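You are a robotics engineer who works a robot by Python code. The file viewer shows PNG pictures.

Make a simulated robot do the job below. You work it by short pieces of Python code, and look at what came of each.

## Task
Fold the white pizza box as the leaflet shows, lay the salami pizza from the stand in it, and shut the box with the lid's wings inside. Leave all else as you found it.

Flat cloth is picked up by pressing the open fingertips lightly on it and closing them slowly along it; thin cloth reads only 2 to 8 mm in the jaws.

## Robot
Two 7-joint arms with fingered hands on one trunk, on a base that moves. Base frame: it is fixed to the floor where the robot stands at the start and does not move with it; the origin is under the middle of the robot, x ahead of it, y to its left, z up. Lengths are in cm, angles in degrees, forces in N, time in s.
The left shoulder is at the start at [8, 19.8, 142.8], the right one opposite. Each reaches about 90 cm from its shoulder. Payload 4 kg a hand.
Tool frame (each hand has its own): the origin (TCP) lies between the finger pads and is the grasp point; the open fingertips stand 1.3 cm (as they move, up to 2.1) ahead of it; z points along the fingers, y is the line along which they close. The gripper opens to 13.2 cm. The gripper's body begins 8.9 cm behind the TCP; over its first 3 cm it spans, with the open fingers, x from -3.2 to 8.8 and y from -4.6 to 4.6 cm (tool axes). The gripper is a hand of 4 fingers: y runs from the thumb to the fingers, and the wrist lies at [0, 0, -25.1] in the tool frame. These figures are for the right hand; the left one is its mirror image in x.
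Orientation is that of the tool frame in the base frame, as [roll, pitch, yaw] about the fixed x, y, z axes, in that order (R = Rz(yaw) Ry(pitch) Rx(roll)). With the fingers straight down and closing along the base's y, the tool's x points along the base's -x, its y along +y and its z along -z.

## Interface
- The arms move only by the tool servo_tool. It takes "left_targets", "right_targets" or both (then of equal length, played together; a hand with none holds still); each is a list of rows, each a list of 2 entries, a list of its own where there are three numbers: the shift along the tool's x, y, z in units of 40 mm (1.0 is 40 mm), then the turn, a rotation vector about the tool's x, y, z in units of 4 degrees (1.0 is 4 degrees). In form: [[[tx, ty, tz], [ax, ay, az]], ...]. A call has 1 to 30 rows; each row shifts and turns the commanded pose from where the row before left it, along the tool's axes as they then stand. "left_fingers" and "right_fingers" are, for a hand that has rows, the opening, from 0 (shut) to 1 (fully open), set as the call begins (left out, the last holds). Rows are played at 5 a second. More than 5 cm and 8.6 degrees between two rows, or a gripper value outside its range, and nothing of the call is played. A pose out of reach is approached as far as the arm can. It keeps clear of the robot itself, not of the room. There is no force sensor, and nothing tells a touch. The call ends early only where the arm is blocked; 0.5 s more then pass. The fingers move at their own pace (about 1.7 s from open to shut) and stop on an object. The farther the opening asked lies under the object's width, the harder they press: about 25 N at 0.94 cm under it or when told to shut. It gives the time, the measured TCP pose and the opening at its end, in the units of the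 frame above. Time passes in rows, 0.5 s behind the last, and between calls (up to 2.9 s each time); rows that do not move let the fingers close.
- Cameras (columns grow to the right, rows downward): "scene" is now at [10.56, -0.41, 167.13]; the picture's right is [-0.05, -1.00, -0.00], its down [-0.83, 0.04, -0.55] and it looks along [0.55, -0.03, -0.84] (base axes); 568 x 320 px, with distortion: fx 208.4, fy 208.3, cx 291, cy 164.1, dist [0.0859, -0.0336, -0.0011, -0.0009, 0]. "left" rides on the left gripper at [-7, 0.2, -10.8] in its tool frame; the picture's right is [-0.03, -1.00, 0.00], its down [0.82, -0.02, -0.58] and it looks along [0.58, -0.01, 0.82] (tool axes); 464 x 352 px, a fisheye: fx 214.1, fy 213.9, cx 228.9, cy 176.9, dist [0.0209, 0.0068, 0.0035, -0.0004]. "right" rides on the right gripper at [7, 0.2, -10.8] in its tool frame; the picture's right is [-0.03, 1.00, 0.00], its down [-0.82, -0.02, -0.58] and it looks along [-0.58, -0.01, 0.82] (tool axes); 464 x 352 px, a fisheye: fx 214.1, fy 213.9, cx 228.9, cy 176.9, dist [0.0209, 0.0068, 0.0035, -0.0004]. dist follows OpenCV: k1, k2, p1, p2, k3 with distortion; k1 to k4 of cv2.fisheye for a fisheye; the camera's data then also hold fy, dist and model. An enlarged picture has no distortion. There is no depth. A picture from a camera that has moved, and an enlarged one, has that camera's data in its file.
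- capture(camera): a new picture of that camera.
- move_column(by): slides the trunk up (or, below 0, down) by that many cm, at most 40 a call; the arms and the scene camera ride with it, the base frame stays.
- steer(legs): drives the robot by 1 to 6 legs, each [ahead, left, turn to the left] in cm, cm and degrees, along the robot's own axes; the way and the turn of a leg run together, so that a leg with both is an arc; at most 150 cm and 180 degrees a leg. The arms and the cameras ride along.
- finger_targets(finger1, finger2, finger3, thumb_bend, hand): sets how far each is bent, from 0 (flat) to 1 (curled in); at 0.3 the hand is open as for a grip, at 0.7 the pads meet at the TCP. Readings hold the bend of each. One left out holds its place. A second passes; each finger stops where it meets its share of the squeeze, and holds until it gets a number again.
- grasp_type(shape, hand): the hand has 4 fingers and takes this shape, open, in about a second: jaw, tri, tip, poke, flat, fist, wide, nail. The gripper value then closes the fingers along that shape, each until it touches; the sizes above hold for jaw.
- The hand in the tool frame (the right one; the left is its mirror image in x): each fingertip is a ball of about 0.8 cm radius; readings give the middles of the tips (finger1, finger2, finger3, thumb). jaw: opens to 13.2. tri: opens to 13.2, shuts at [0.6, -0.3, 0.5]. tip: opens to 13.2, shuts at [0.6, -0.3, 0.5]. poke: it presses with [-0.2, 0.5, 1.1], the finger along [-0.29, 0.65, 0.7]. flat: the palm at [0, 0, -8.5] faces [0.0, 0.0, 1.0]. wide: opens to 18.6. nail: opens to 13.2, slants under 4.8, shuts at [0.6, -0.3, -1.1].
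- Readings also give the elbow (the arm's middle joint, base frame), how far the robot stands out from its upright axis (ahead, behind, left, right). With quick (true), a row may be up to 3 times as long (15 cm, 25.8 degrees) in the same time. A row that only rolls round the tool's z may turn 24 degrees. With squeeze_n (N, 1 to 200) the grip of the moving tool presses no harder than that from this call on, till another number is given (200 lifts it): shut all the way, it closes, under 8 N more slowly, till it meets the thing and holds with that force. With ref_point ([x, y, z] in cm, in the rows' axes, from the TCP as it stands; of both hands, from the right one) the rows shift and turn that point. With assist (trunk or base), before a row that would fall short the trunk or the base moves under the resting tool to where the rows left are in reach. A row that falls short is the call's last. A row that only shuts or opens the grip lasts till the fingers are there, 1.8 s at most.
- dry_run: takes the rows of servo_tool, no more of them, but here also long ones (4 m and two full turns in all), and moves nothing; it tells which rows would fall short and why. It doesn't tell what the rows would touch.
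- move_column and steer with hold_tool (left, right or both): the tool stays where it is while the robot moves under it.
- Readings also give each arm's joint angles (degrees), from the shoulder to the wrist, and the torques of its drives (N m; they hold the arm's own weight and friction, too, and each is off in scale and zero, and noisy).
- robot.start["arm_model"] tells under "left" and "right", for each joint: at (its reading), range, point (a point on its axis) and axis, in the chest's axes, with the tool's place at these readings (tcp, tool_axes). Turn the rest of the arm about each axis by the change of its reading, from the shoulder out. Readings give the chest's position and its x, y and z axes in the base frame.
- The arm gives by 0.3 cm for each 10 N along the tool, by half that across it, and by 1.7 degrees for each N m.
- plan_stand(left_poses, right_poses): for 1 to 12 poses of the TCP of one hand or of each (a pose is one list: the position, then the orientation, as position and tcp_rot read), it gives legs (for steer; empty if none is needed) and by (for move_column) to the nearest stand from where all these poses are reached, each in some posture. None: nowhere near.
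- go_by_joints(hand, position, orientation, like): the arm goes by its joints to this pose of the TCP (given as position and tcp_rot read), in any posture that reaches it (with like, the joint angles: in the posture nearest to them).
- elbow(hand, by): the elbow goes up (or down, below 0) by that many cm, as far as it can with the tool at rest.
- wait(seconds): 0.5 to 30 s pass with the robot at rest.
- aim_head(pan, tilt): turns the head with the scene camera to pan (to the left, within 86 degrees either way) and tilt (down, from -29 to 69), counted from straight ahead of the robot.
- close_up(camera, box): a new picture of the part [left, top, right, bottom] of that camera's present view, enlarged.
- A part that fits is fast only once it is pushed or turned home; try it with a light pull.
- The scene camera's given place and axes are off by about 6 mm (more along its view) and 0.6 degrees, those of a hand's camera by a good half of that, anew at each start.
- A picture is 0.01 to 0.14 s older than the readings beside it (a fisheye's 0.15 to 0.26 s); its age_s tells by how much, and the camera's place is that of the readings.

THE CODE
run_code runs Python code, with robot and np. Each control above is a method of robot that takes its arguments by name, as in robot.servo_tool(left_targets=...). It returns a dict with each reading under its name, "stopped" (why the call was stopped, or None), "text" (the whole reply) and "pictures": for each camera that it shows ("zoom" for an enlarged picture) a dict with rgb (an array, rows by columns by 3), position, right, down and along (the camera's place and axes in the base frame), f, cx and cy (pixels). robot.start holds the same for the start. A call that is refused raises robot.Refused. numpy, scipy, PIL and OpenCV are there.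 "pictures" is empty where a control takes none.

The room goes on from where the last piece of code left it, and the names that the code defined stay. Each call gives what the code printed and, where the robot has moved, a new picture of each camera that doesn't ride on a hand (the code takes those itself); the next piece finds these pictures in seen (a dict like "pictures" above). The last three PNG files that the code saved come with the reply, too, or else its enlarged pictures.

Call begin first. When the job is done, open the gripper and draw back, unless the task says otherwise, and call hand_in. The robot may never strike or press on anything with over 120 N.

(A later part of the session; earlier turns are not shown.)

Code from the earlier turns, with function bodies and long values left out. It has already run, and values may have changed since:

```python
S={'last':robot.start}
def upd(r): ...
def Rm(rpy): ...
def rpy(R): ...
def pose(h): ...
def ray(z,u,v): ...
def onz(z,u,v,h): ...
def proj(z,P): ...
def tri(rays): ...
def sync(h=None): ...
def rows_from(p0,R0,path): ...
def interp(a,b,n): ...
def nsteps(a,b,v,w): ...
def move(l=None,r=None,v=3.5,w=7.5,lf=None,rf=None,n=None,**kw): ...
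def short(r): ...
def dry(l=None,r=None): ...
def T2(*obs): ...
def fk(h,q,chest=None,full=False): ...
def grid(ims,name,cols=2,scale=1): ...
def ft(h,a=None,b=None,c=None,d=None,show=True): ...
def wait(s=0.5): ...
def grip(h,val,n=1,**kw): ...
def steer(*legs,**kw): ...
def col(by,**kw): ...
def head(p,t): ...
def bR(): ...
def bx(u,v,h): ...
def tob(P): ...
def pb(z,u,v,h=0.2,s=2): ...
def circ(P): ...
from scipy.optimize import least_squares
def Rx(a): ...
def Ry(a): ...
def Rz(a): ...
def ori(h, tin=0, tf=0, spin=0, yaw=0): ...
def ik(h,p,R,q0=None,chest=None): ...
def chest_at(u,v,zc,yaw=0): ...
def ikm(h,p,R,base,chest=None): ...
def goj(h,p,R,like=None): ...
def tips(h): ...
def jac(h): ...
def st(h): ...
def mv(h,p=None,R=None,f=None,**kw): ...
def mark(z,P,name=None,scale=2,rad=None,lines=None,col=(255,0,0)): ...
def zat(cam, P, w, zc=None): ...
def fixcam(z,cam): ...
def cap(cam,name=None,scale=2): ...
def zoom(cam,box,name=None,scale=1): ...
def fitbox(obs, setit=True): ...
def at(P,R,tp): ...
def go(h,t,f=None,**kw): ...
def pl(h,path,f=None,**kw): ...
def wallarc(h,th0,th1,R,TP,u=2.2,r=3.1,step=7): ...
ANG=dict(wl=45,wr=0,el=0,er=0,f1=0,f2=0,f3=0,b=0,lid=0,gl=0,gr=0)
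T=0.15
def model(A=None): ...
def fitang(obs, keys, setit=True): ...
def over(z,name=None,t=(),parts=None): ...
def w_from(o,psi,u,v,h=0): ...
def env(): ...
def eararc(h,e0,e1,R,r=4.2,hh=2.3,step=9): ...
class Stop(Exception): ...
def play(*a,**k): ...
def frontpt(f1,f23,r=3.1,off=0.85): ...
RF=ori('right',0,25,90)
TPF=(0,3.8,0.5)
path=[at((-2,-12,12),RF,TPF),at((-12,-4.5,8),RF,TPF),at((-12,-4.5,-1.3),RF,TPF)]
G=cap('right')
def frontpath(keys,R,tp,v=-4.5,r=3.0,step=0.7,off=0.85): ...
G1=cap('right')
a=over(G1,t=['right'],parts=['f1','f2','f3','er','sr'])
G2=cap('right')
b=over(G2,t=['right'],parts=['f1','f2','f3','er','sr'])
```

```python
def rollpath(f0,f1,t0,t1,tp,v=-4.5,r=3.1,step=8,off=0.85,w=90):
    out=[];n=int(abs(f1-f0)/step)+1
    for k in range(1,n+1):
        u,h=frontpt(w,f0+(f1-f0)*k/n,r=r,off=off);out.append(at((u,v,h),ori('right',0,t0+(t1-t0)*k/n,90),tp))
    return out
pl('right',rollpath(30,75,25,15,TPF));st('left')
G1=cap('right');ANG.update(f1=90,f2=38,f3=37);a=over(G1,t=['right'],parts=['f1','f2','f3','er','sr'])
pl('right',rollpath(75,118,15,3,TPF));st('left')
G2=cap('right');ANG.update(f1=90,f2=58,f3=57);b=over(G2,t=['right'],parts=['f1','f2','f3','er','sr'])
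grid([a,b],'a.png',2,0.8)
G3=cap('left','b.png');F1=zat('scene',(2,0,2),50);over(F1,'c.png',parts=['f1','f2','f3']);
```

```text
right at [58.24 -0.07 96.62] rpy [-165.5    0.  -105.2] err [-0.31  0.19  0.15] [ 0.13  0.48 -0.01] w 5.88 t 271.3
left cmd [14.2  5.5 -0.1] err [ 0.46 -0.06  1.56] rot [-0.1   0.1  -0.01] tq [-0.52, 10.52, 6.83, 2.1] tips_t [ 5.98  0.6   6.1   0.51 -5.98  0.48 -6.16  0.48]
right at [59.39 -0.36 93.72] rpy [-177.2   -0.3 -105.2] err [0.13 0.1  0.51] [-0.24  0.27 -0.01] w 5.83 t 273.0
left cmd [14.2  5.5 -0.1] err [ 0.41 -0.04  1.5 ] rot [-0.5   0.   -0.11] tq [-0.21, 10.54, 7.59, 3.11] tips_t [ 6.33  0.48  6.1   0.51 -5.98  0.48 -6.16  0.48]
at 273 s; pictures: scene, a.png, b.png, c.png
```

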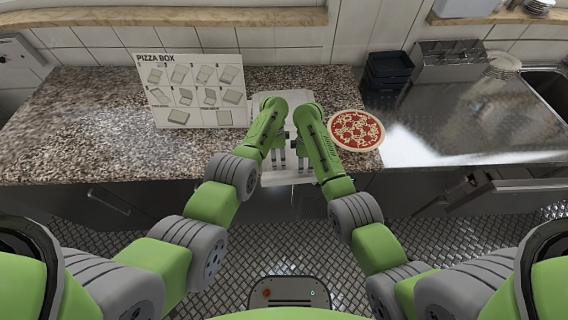

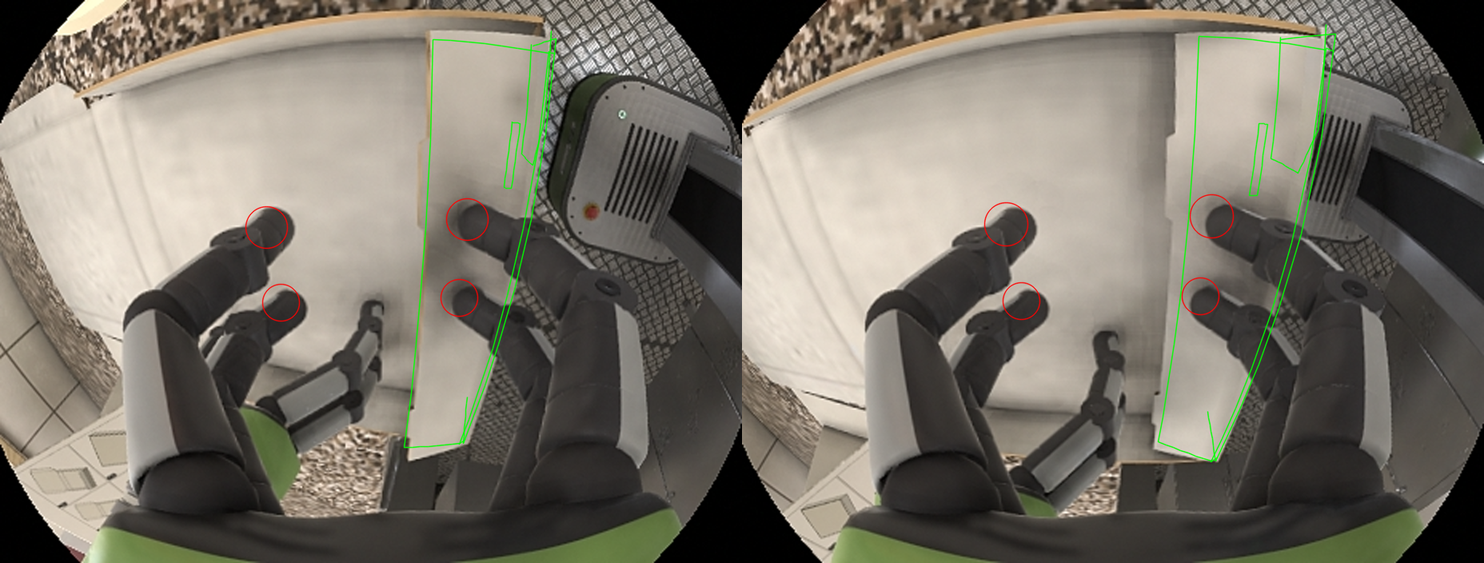

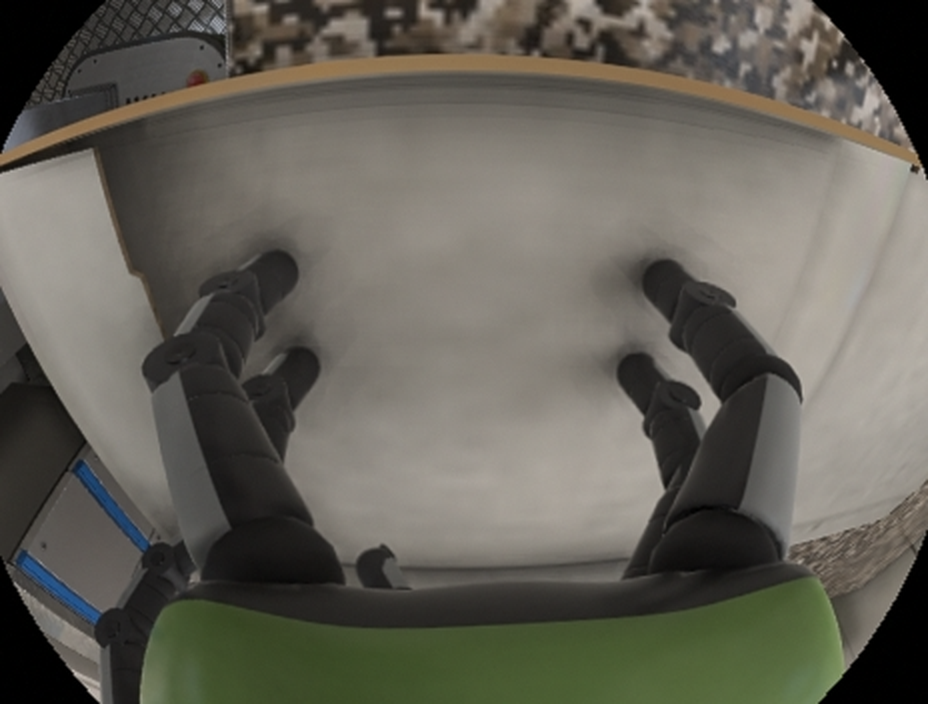

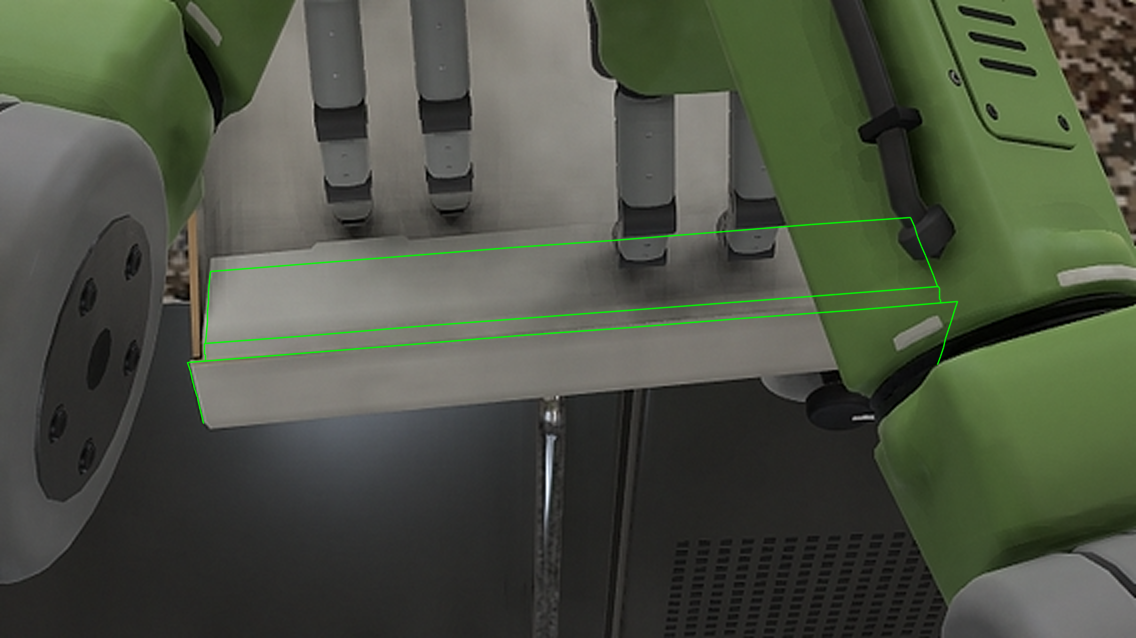

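```python
pl('right',rollpath(118,138,3,-2,TPF));st('left')
G1=cap('right');ANG.update(f1=90,f2=63,f3=63);a=over(G1,t=['right'],parts=['f1','f2','f3','er','sr'])
pl('right',rollpath(138,60,-2,10,TPF,step=14))
go('right',at((-0.5,-4.5,10),ori('right',0,10,90),TPF),v=1)
go('right',at((-3,-4.5,12.5),ori('right',0,10,90),TPF),v=1.5)
G2=cap('right');ANG.update(f1=55,f2=35,f3=35);b=over(G2,t=['right'],parts=['f1','f2','f3','er','sr'])
grid([a,b],'a.png',2,0.8)
G3=cap('left','b.png');F1=zat('scene',(2,0,2),50);over(F1,'c.png',parts=['f1','f2','f3']);
```

```text
right at [59.2  -0.33 92.8 ] rpy [ 177.8   -0.1 -105.4] err [0.27 0.04 1.04] [-0.04  0.22 -0.21] w 5.82 t 274.1
left cmd [14.2  5.5 -0.1] err [0.31 0.08 1.47] rot [-0.4   0.   -0.11] tq [-0.07, 10.45, 7.5, 3.07] tips_t [ 6.2   0.47  6.1   0.51 -6.11  0.51 -6.16  0.48]
right at [57.96 -0.09 96.76] rpy [-170.1    0.  -105.2] err [-0.14  0.05 -0.1 ] [ 0.03  0.1  -0.01] w 5.95 t 276.0
right at [54.97  0.87 99.16] rpy [-169.9    0.  -105.4] err [-0.19  0.21 -0.14] [-0.03 -0.1  -0.21] w 5.94 t 277.3
right at [ 52.56   1.53 101.74] rpy [-169.9    0.  -105.3] err [-0.19  0.22 -0.06] [-0.03 -0.1  -0.11] w 5.94 t 278.4
at 278 s; pictures: scene, a.png, b.png, c.png
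```

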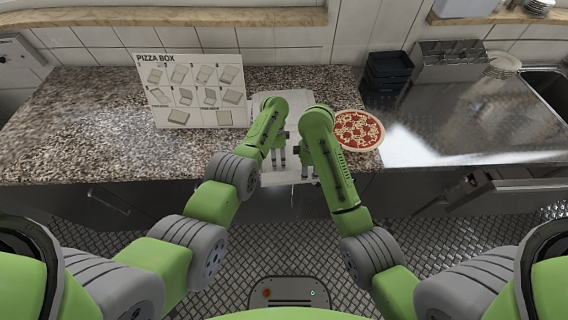

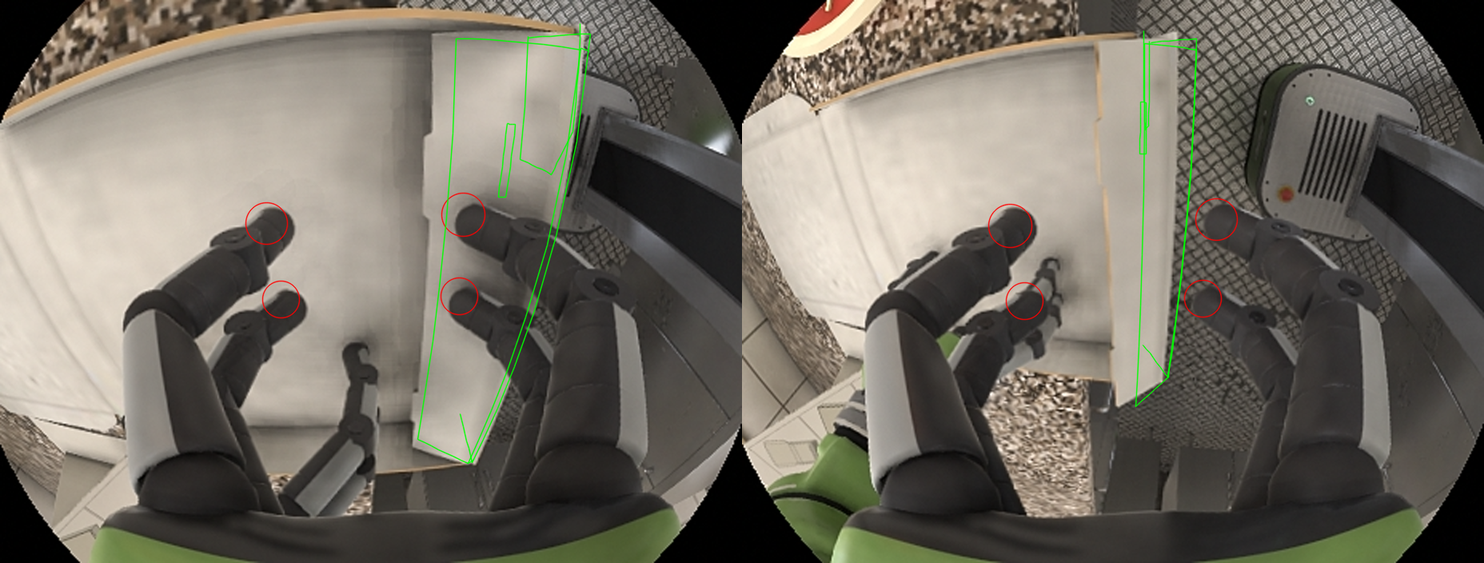

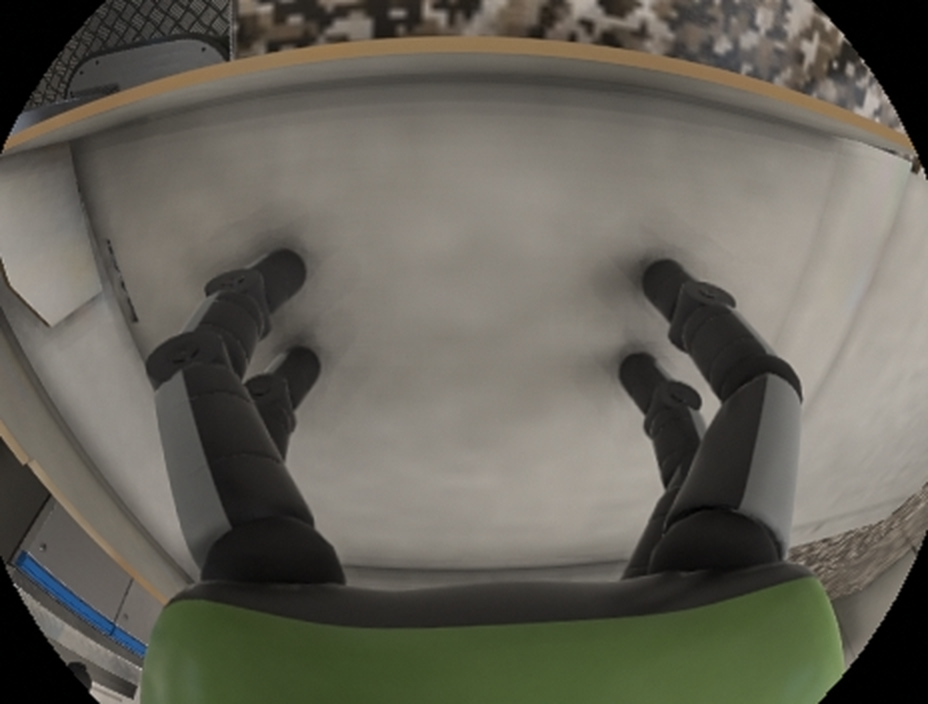

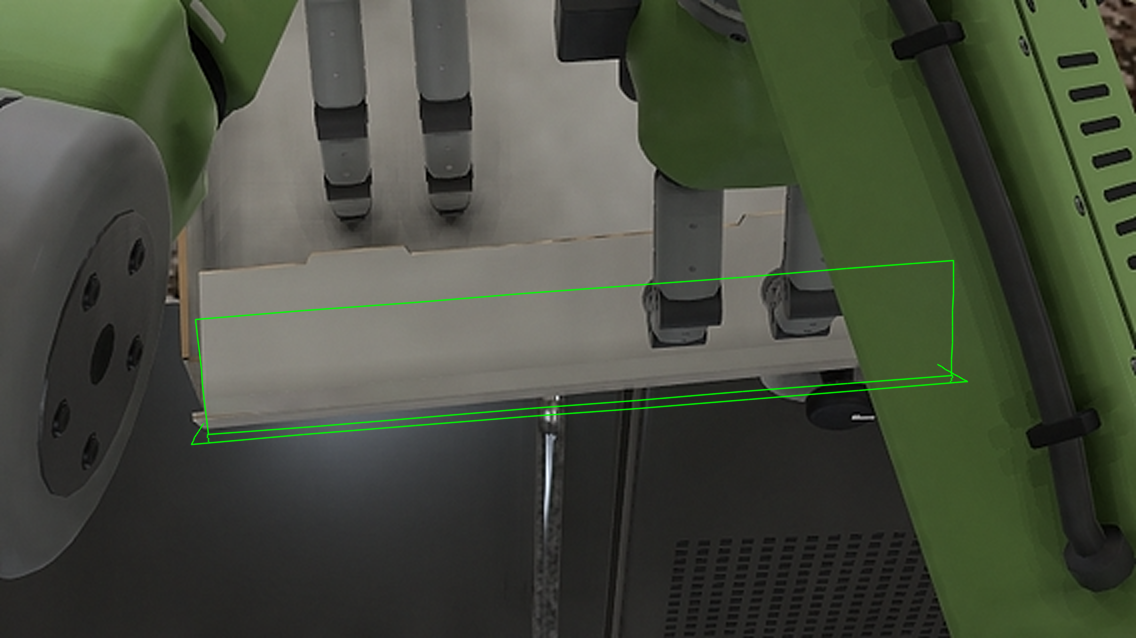

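```python
def fit2(obs,names,fn,x0):
    def f(x):
        M=model(fn(x));return np.concatenate([(proj(z,bx(*M[p][i]))[0]+0.5)*2-0.5-np.array([u,v]) for z,u,v,p,i in obs])
    s=least_squares(f,x0);print(dict(zip(names,s.x.round(1))),s.fun.round(0));ANG.update(fn(s.x));return s.x
fit2([(F1,193,414,'f1',1),(F1,200,271,'f3',1),(G2,445,52,'f3',2)],['f1','f23'],lambda x:dict(f1=x[0],f2=x[1]/2,f3=x[1]/2),[67,85])
RV=ori('right',0,0,90)
g=0.26;yy=g*13.2/2+0.8;TPB=(0,-yy,0.5)
u,h=frontpt(ANG['f1'],2*ANG['f2'],r=3.0,off=2.5)
go('right',at((u,-4.5,h+1),RV,TPB),f=g,squeeze_n=30);wait(0.5)
f0=2*ANG['f2']
pl('right',frontpath([(ANG['f1']-8,f0-15),(ANG['f1'],f0),(90,105),(90,135)],RV,TPB,r=3.0,step=0.5));st('left')
print(tips('right'))
G2=cap('right');ANG.update(f1=90,f2=63,f3=63);over(G2,'a.png',t=['right'],parts=['f1','f2','f3'])
G3=cap('left','b.png');F1=zat('scene',(2,0,2),50);over(F1,'c.png',parts=['f1','f2','f3']);
```

```text
{'f1': np.float64(67.6), 'f23': np.float64(79.3)} [-4. -1. -3.  1. -0.  5.]
right at [48.94  2.51 98.26] rpy [-179.9   -0.3 -105.4] err [-0.33  0.25 -0.1 ] [-0.32 -0.02 -0.21] w 3.44 t 279.2
right at [52.96  1.32 92.36] rpy [-179.4   -0.  -105.2] err [0.13 0.03 0.24] [-0.16 -0.58 -0.01] w 3.52 t 283.3
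left cmd [14.2  5.5 -0.1] err [0.49 0.1  1.8 ] rot [-0.2   0.2  -0.11] tq [-0.04, 10.51, 6.67, 2.38] tips_t [ 6.16  0.61  6.08  0.61 -6.02  0.49 -6.16  0.48]
[[-1.68 -6.21  3.62]
 [-1.61 -2.67  3.7 ]
 [ 3.89 -2.6   3.53]
 [ 3.31 -6.19  3.67]]
at 283 s; pictures: scene, a.png, b.png, c.png
```

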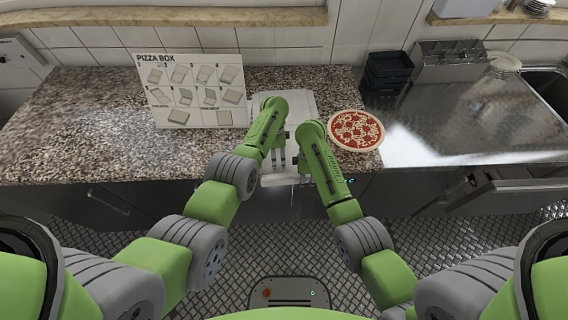

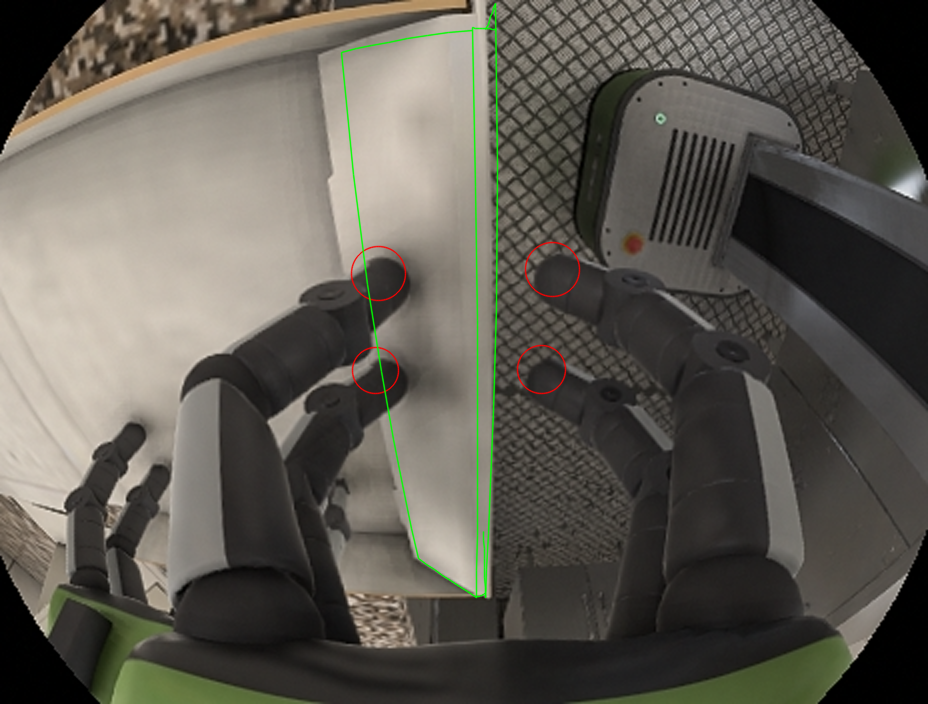

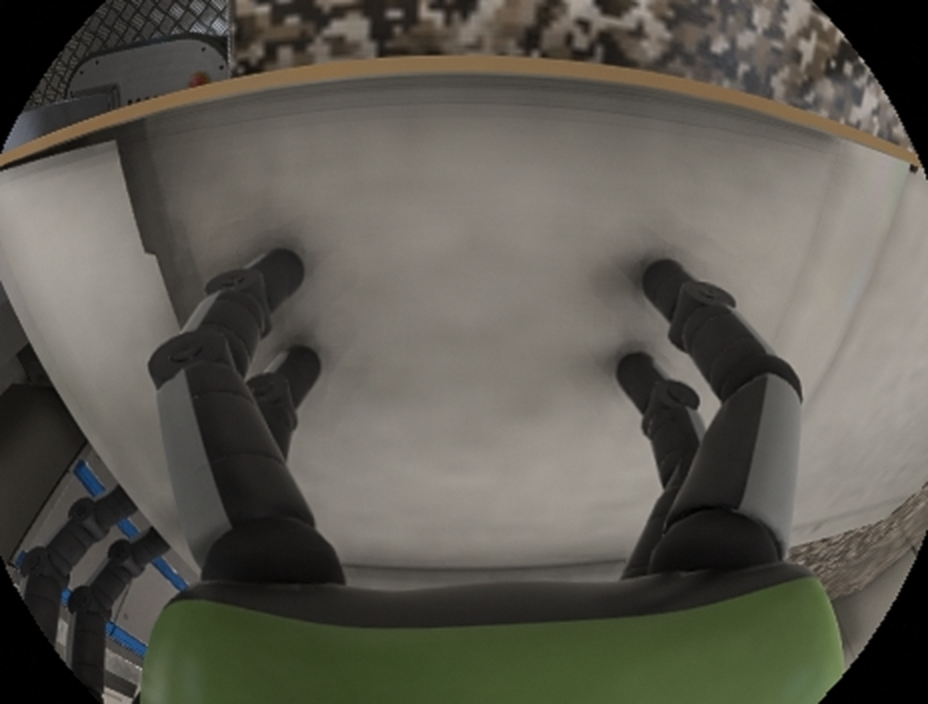

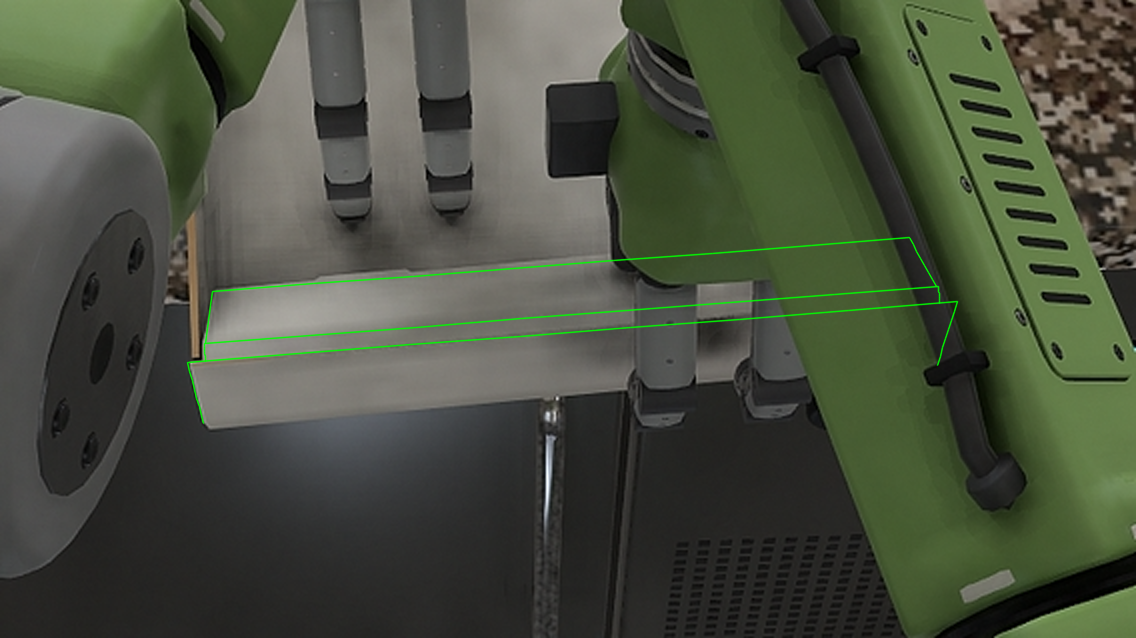

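```python
ims=[]
for u,h,tf,g in [(1.0,3.1,-5,0.18),(0.7,2.7,-9,0.11),(0.3,2.6,-10,0.03)]:
    mv('right',(u,-4.5,h),ori('right',0,tf,90),f=g,n=3);print(tips('right').ravel())
    ims.append(zoom('left',[0,50,150,200]));ims.append(zoom('right',[140,0,300,160]))
grid(ims[0::2]+ims[1::2],'a.png',3)
G2=cap('right','b.png');F1=zat('scene',(2,0,2),50);ANG.update(f1=90,f2=90,f3=90);over(F1,'c.png',parts=['f1','f2','f3']);
```

```text
right at [53.38  1.15 91.56] rpy [ 175.6   -0.1 -105.3] err [ 0.3  -0.07  0.31] [-0.25 -0.55 -0.11] w 2.96 t 284.4
[-0.3  -6.33  3.17 -0.51 -2.64  3.22  3.48 -2.68  2.87  3.16 -6.25  2.9 ]
right at [52.96  1.4  91.26] rpy [ 171.8   -0.2 -105.1] err [0.17 0.1  0.41] [-0.4  -0.72  0.09] w 2.98 t 285.5
[-0.67 -6.14  3.09 -0.81 -2.53  3.03  2.73 -2.57  2.46  2.66 -6.12  2.48]
right at [52.84  1.49 91.29] rpy [ 171.1   -0.2 -105. ] err [0.43 0.09 0.54] [-0.48 -1.01  0.19] w 3.11 t 286.6
[-0.81 -6.09  3.14 -0.96 -2.48  3.08  2.81 -2.49  2.39  2.79 -6.06  2.44]
at 287 s; pictures: scene, a.png, b.png, c.png
```

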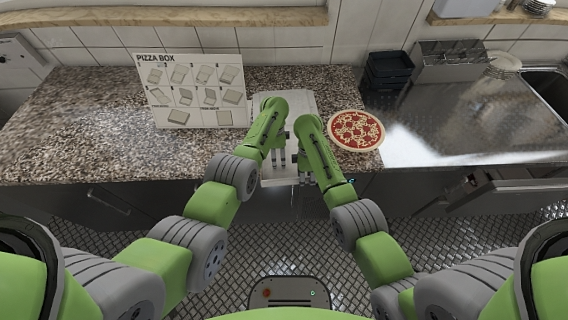

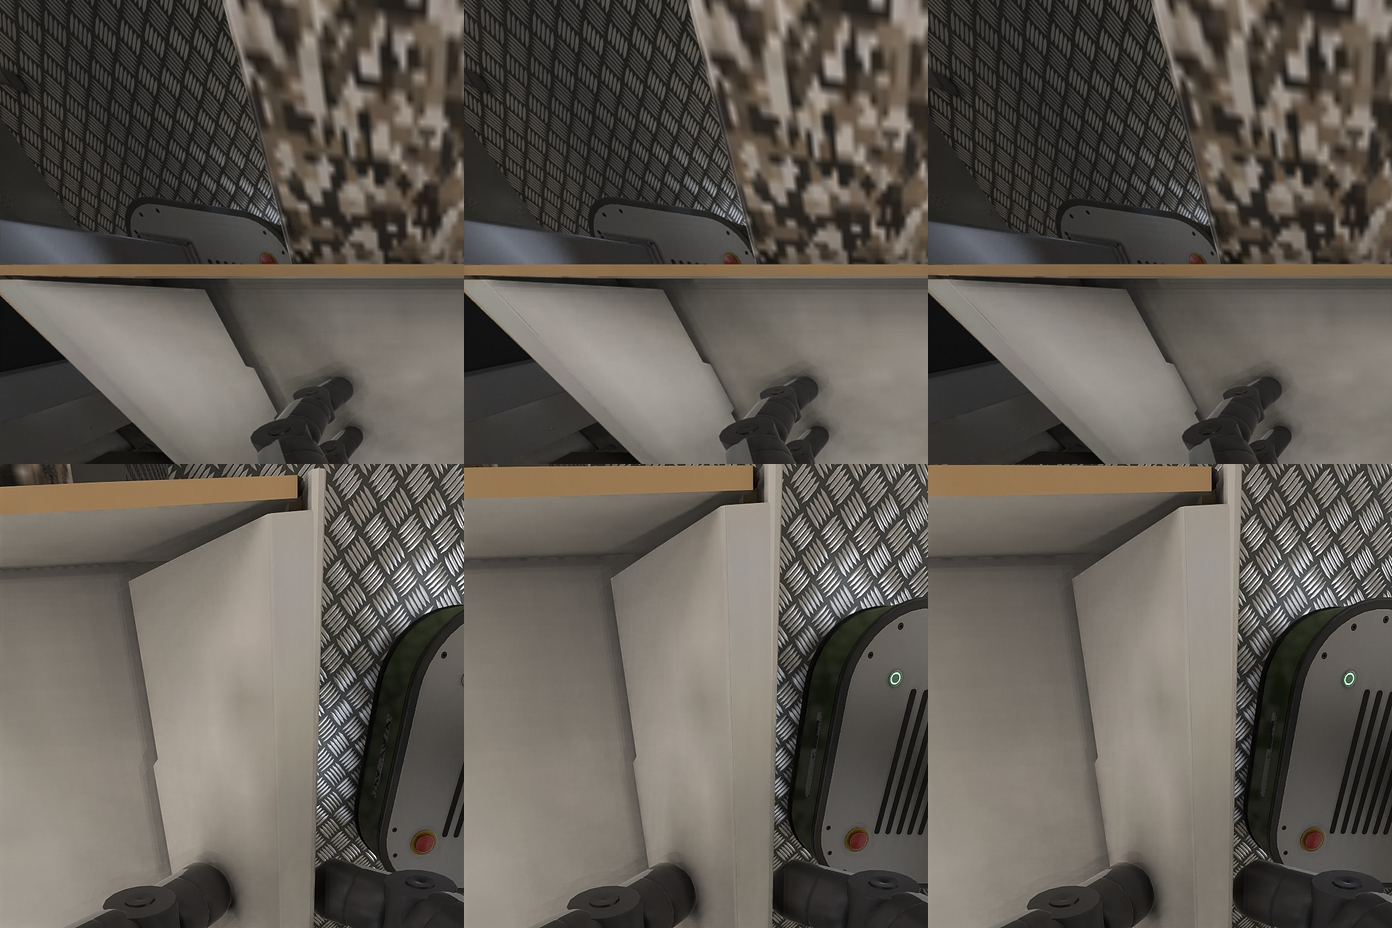

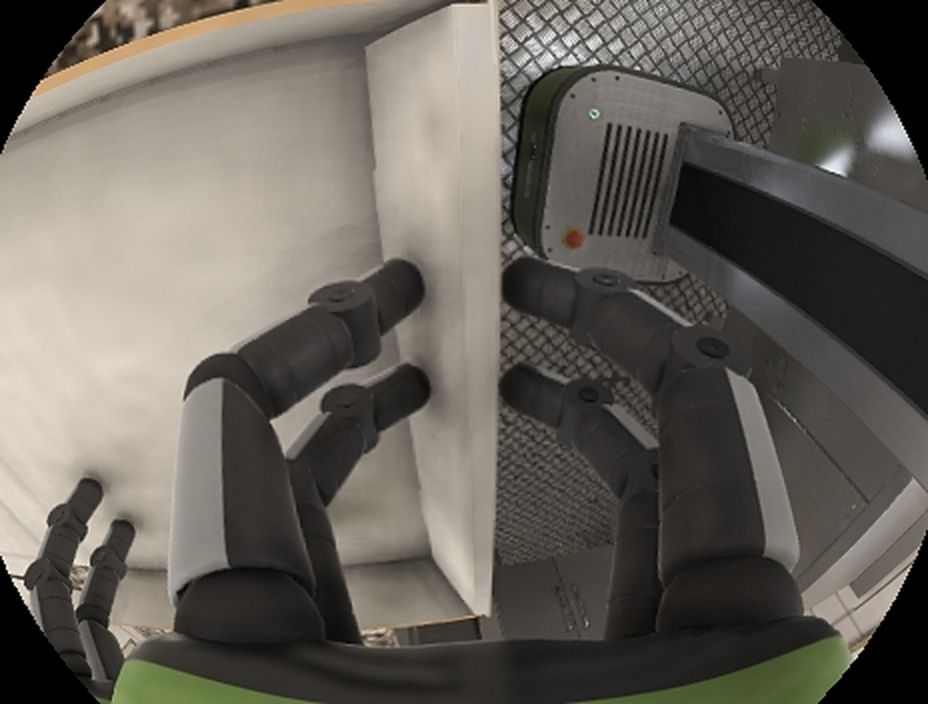

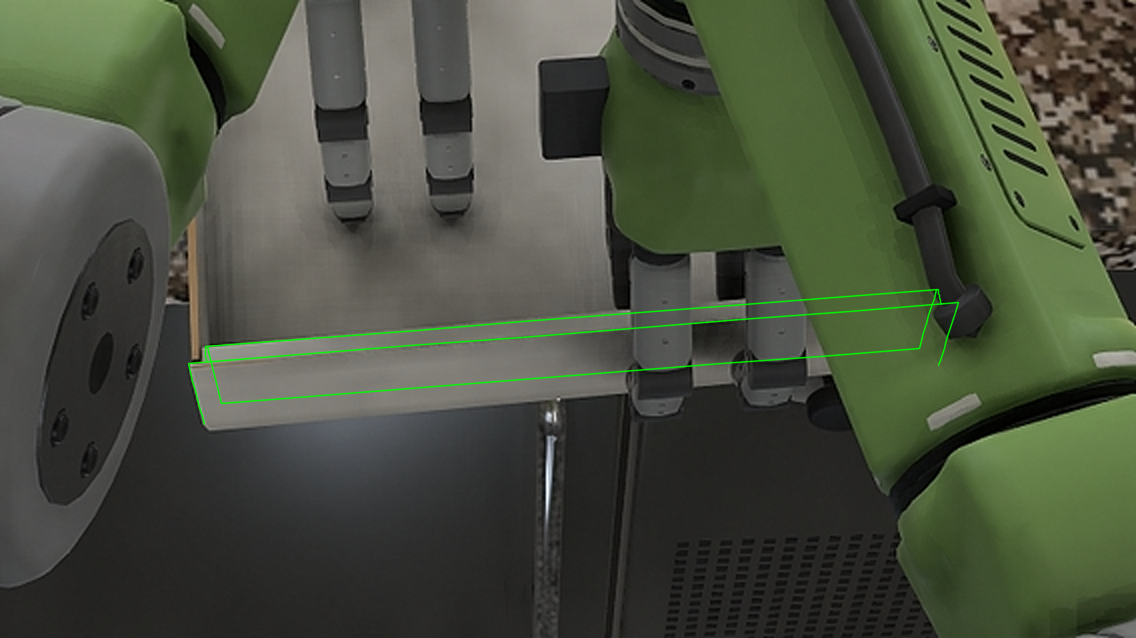

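```python
Z1=zoom('left',[45,90,115,175]);Z2=zoom('right',[165,10,255,130])
a=mark(Z1,None);b=mark(Z2,None);grid([a,b],'a.png',2,0.8)
print(S['last']['right_bend'],S['last']['right_fingertips'])
G3=cap('left','b.png')
```

```text
[0.66, 0.66, 0.62, 0.6] [[1.78, 1.49, 0.24], [-1.83, 1.62, 0.31], [-1.81, -2.21, 0.41], [1.76, -2.17, 0.38]]
at 287 s; pictures: a.png, b.png
```

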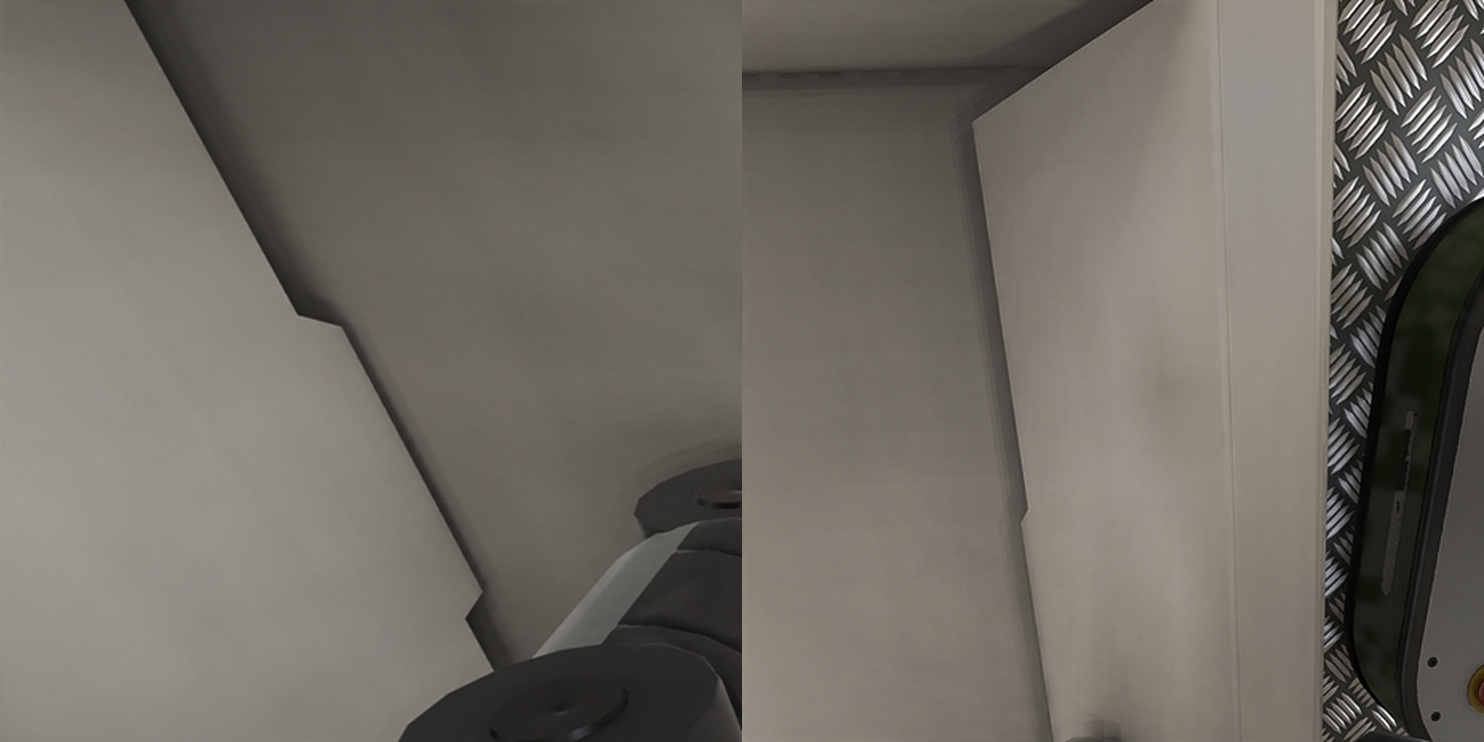

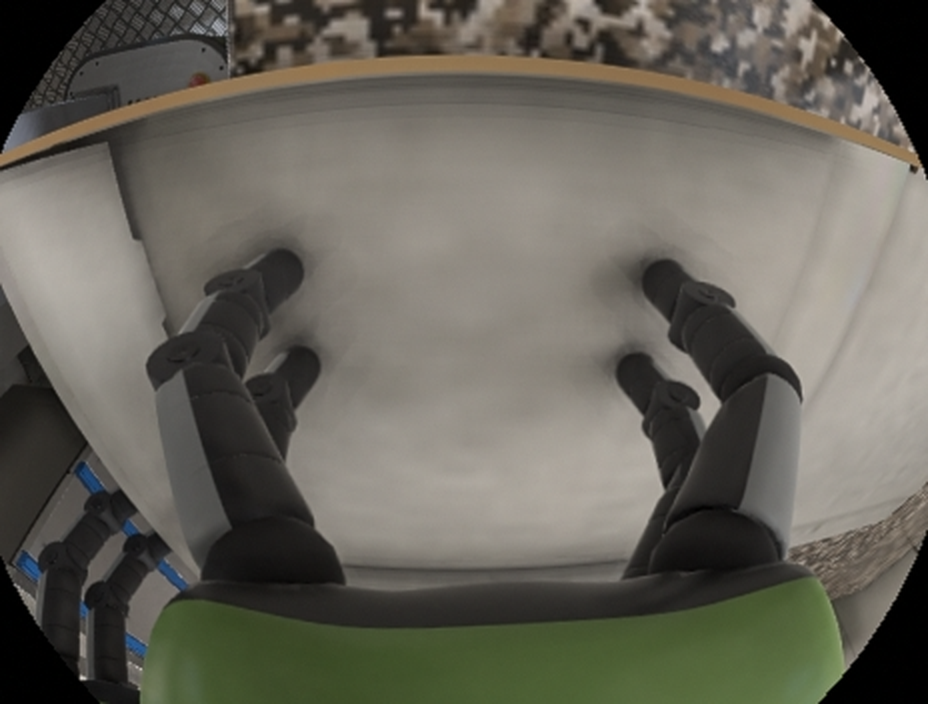

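```python
def rayb(z,u,v,s=2):
    o,d=ray(z,(u+0.5)/s-0.5,(v+0.5)/s-0.5);return tob(o),bR().T@d
def onb(z,u,v,ax,val,s=2):
    o,d=rayb(z,u,v,s);return o+d*(val-o[ax])/d[ax]
print('tab a',onb(Z1,427,407,1,8.72),onb(Z1,427,407,2,0.25))
print('tab b',onb(Z1,603,742,1,5.7),onb(Z1,603,742,2,0.25))
print('corner L',onb(G3,108,143,1,12.45),onb(G3,108,143,2,0.6))
print('corner R',onb(Z2,289,152,1,-12.45),onb(Z2,289,152,2,0.6))
print('tab R',onb(Z2,349,655,2,0.3))
print('ridge R',onb(G2,455,4,2,4.8),onb(G2,490,4,2,4.8),onb(G2,462,200,2,4.8),onb(G2,497,200,2,4.8))
```

```text
tab a [3.27 8.72 0.45] [3.08 8.65 0.25]
tab b [3.31 5.7  0.49] [3.09 5.56 0.25]
corner L [ 8.63 12.45  6.39] [ 3.  12.3  0.6]
corner R [  2.58 -12.45   1.53] [  2.62 -12.55   0.6 ]
tab R [ 2.69 -8.72  0.3 ]
ridge R [  0.76 -12.86   4.8 ] [  0.09 -12.88   4.8 ] [ 0.71 -8.83  4.8 ] [-0.04 -8.79  4.8 ]
at 287 s; pictures: none, as the robot has not moved
```

```python
ims=[]
for u,h,tf,g in [(0.5,3.2,-10,0.0),(0.4,3.5,-10,0.0)]:
    mv('right',(u,-4.5,h),ori('right',0,tf,90),f=g,n=4,squeeze_n=45);print(tips('right').ravel())
    ims.append(zoom('left',[25,90,115,175]));ims.append(zoom('right',[165,10,265,130]))
grid(ims[0::2]+ims[1::2],'a.png',2,1.3)
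G2=cap('right','b.png')
```

```text
right at [52.69  1.5  91.49] rpy [ 170.5   -0.2 -104.9] err [0.09 0.15 0.14] [-0.32 -0.43  0.29] w 2.97 t 287.8
[-0.95 -6.12  3.36 -1.11 -2.51  3.3   2.65 -2.52  2.56  2.51 -6.1   2.57]
right at [52.64  1.59 91.67] rpy [ 170.4   -0.1 -104.9] err [0.14 0.21 0.02] [-0.2  -0.36  0.29] w 2.95 t 289.1
[-1.02 -6.05  3.53 -1.18 -2.44  3.48  2.68 -2.45  2.64  2.63 -6.12  2.65]
at 289 s; pictures: scene, a.png, b.png
```

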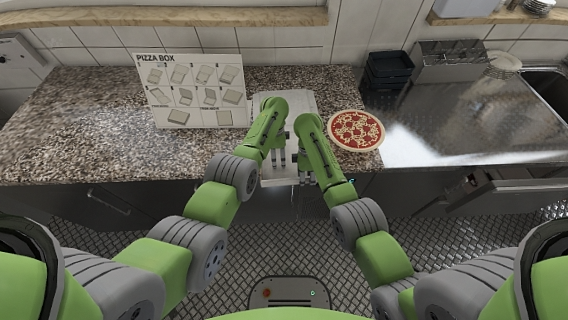

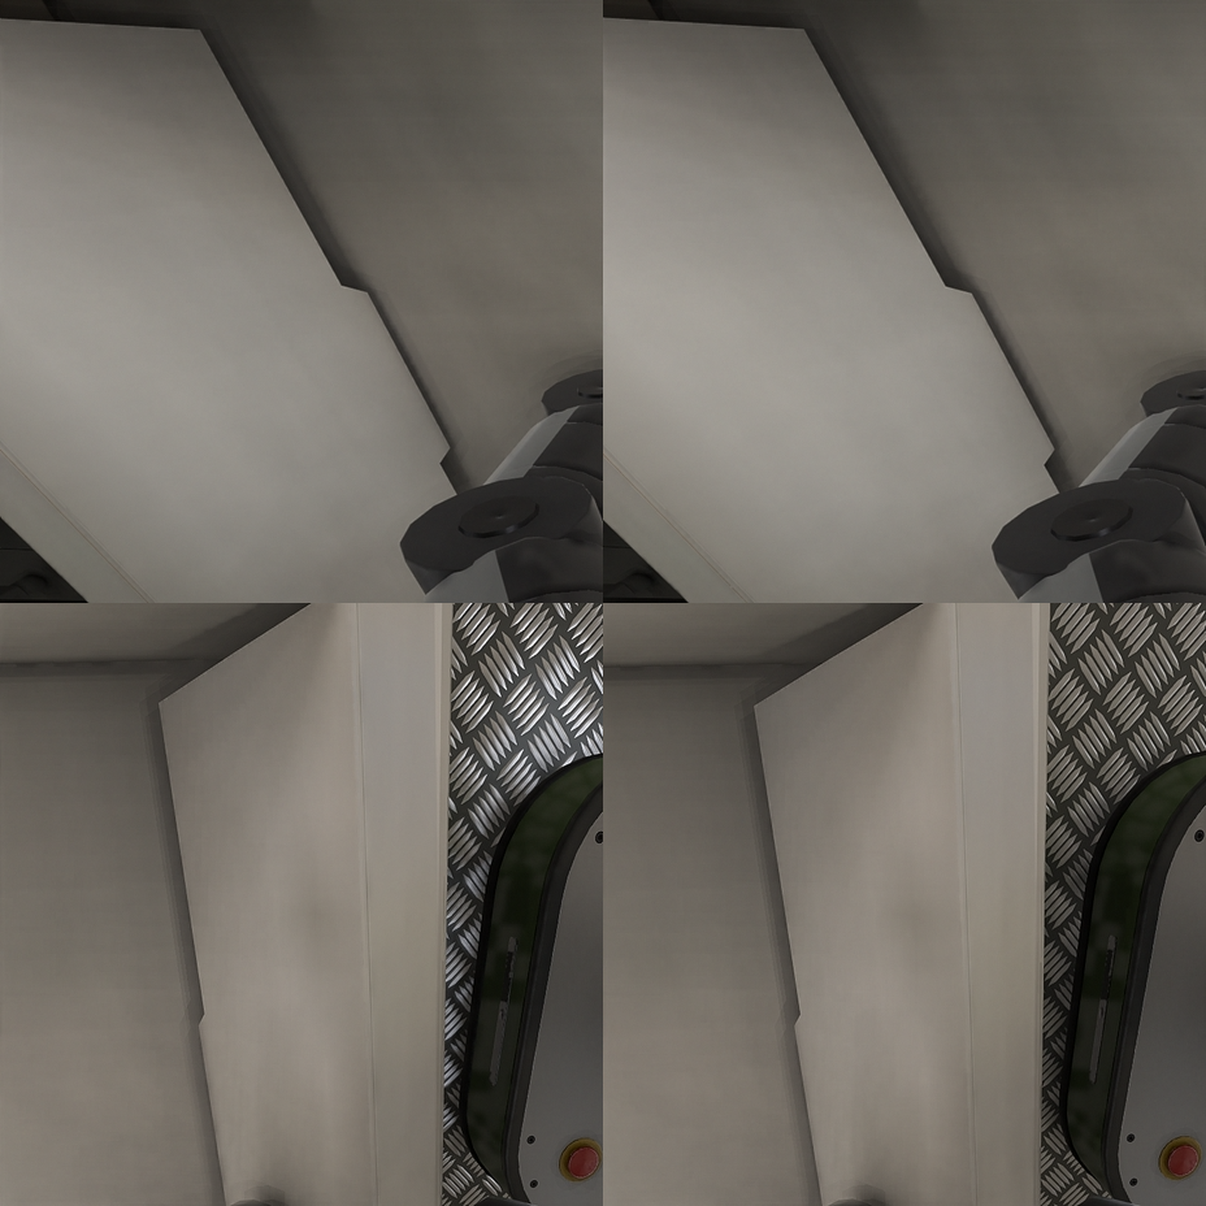

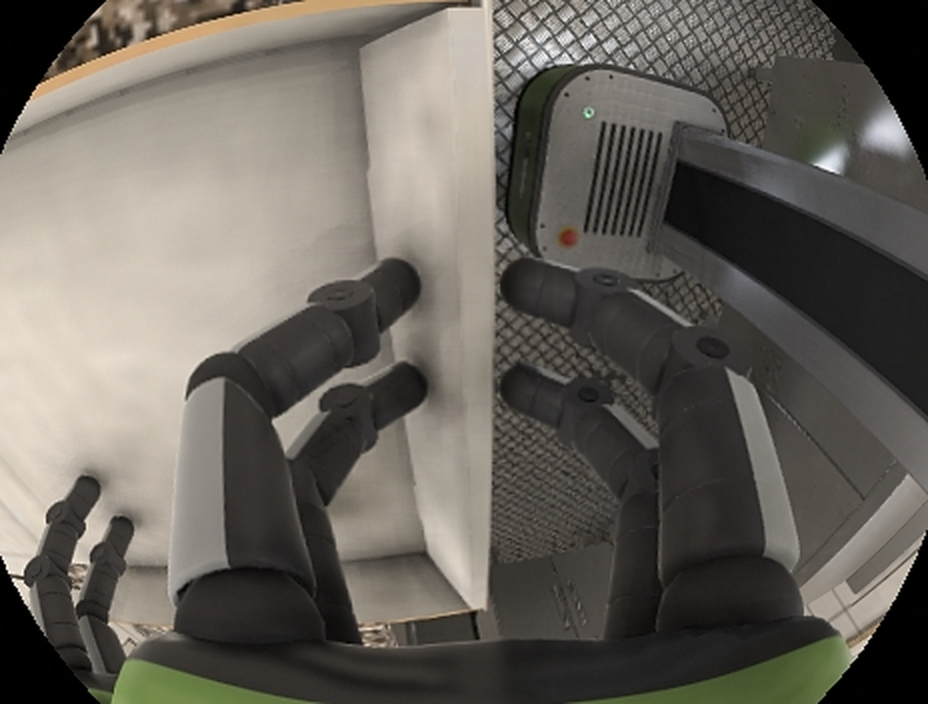

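```python
ims=[]
def look2():
    ims.append(zoom('left',[25,90,115,175]));ims.append(zoom('right',[165,10,265,130]))
ft('right',0.675,0.675,None,None);print(tips('right').ravel());st('right')
ft('right',None,None,0.68,0.68);wait(0.5);print(tips('right').ravel());st('right');look2()
ft('right',None,None,0.74,0.74);wait(0.5);print(tips('right').ravel());st('right');look2()
grid(ims[0::2]+ims[1::2],'a.png',2,1.3)
G2=cap('right','b.png')
```

```text
[0.67, 0.67, 0.61, 0.61] [[1.86, 1.3, 0.49], [-1.8, 1.3, 0.52], [-1.8, -2.33, 0.5], [1.87, -2.26, 0.5]]
[-0.89 -6.13  3.26 -0.91 -2.47  3.22  2.67 -2.45  2.64  2.62 -6.12  2.65]
right cmd [ 0.4 -4.5  3.5] err [0.07 0.24 0.02] rot [-0.1  -0.4   0.29] tq [0.4, 11.07, 12.37, 5.45] tips_t [ 1.3   0.49  1.3   0.52 -2.33  0.5  -2.26  0.5 ]
[0.66, 0.67, 0.63, 0.67] [[1.85, 1.38, 0.61], [-1.84, 1.44, 0.52], [-1.78, -1.79, 0.69], [1.78, -1.72, 0.8]]
[-1.02 -6.2   3.28 -1.09 -2.51  3.36  2.07 -2.55  2.67  2.01 -6.11  2.59]
right cmd [ 0.4 -4.5  3.5] err [0.03 0.16 0.15] rot [-0.3  -0.8   0.39] tq [0.5, 9.01, 10.68, 4.04] tips_t [ 1.38  0.61  1.44  0.52 -1.79  0.69 -1.72  0.8 ]
[0.64, 0.64, 0.67, 0.69] [[1.87, 1.67, 0.61], [-1.78, 1.64, 0.62], [-1.79, -1.2, 0.64], [1.77, -1.04, 0.49]]
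[-1.36 -6.08  3.23 -1.35 -2.43  3.22  1.45 -2.4   2.73  1.34 -5.97  2.9 ]
right cmd [ 0.4 -4.5  3.5] err [-0.02  0.3   0.06] rot [ 0.1  -0.5   0.39] tq [1.91, 10.42, 11.52, 5.09] tips_t [ 1.67  0.61  1.64  0.62 -1.2   0.64 -1.04  0.49]
at 294 s; pictures: scene, a.png, b.png
```

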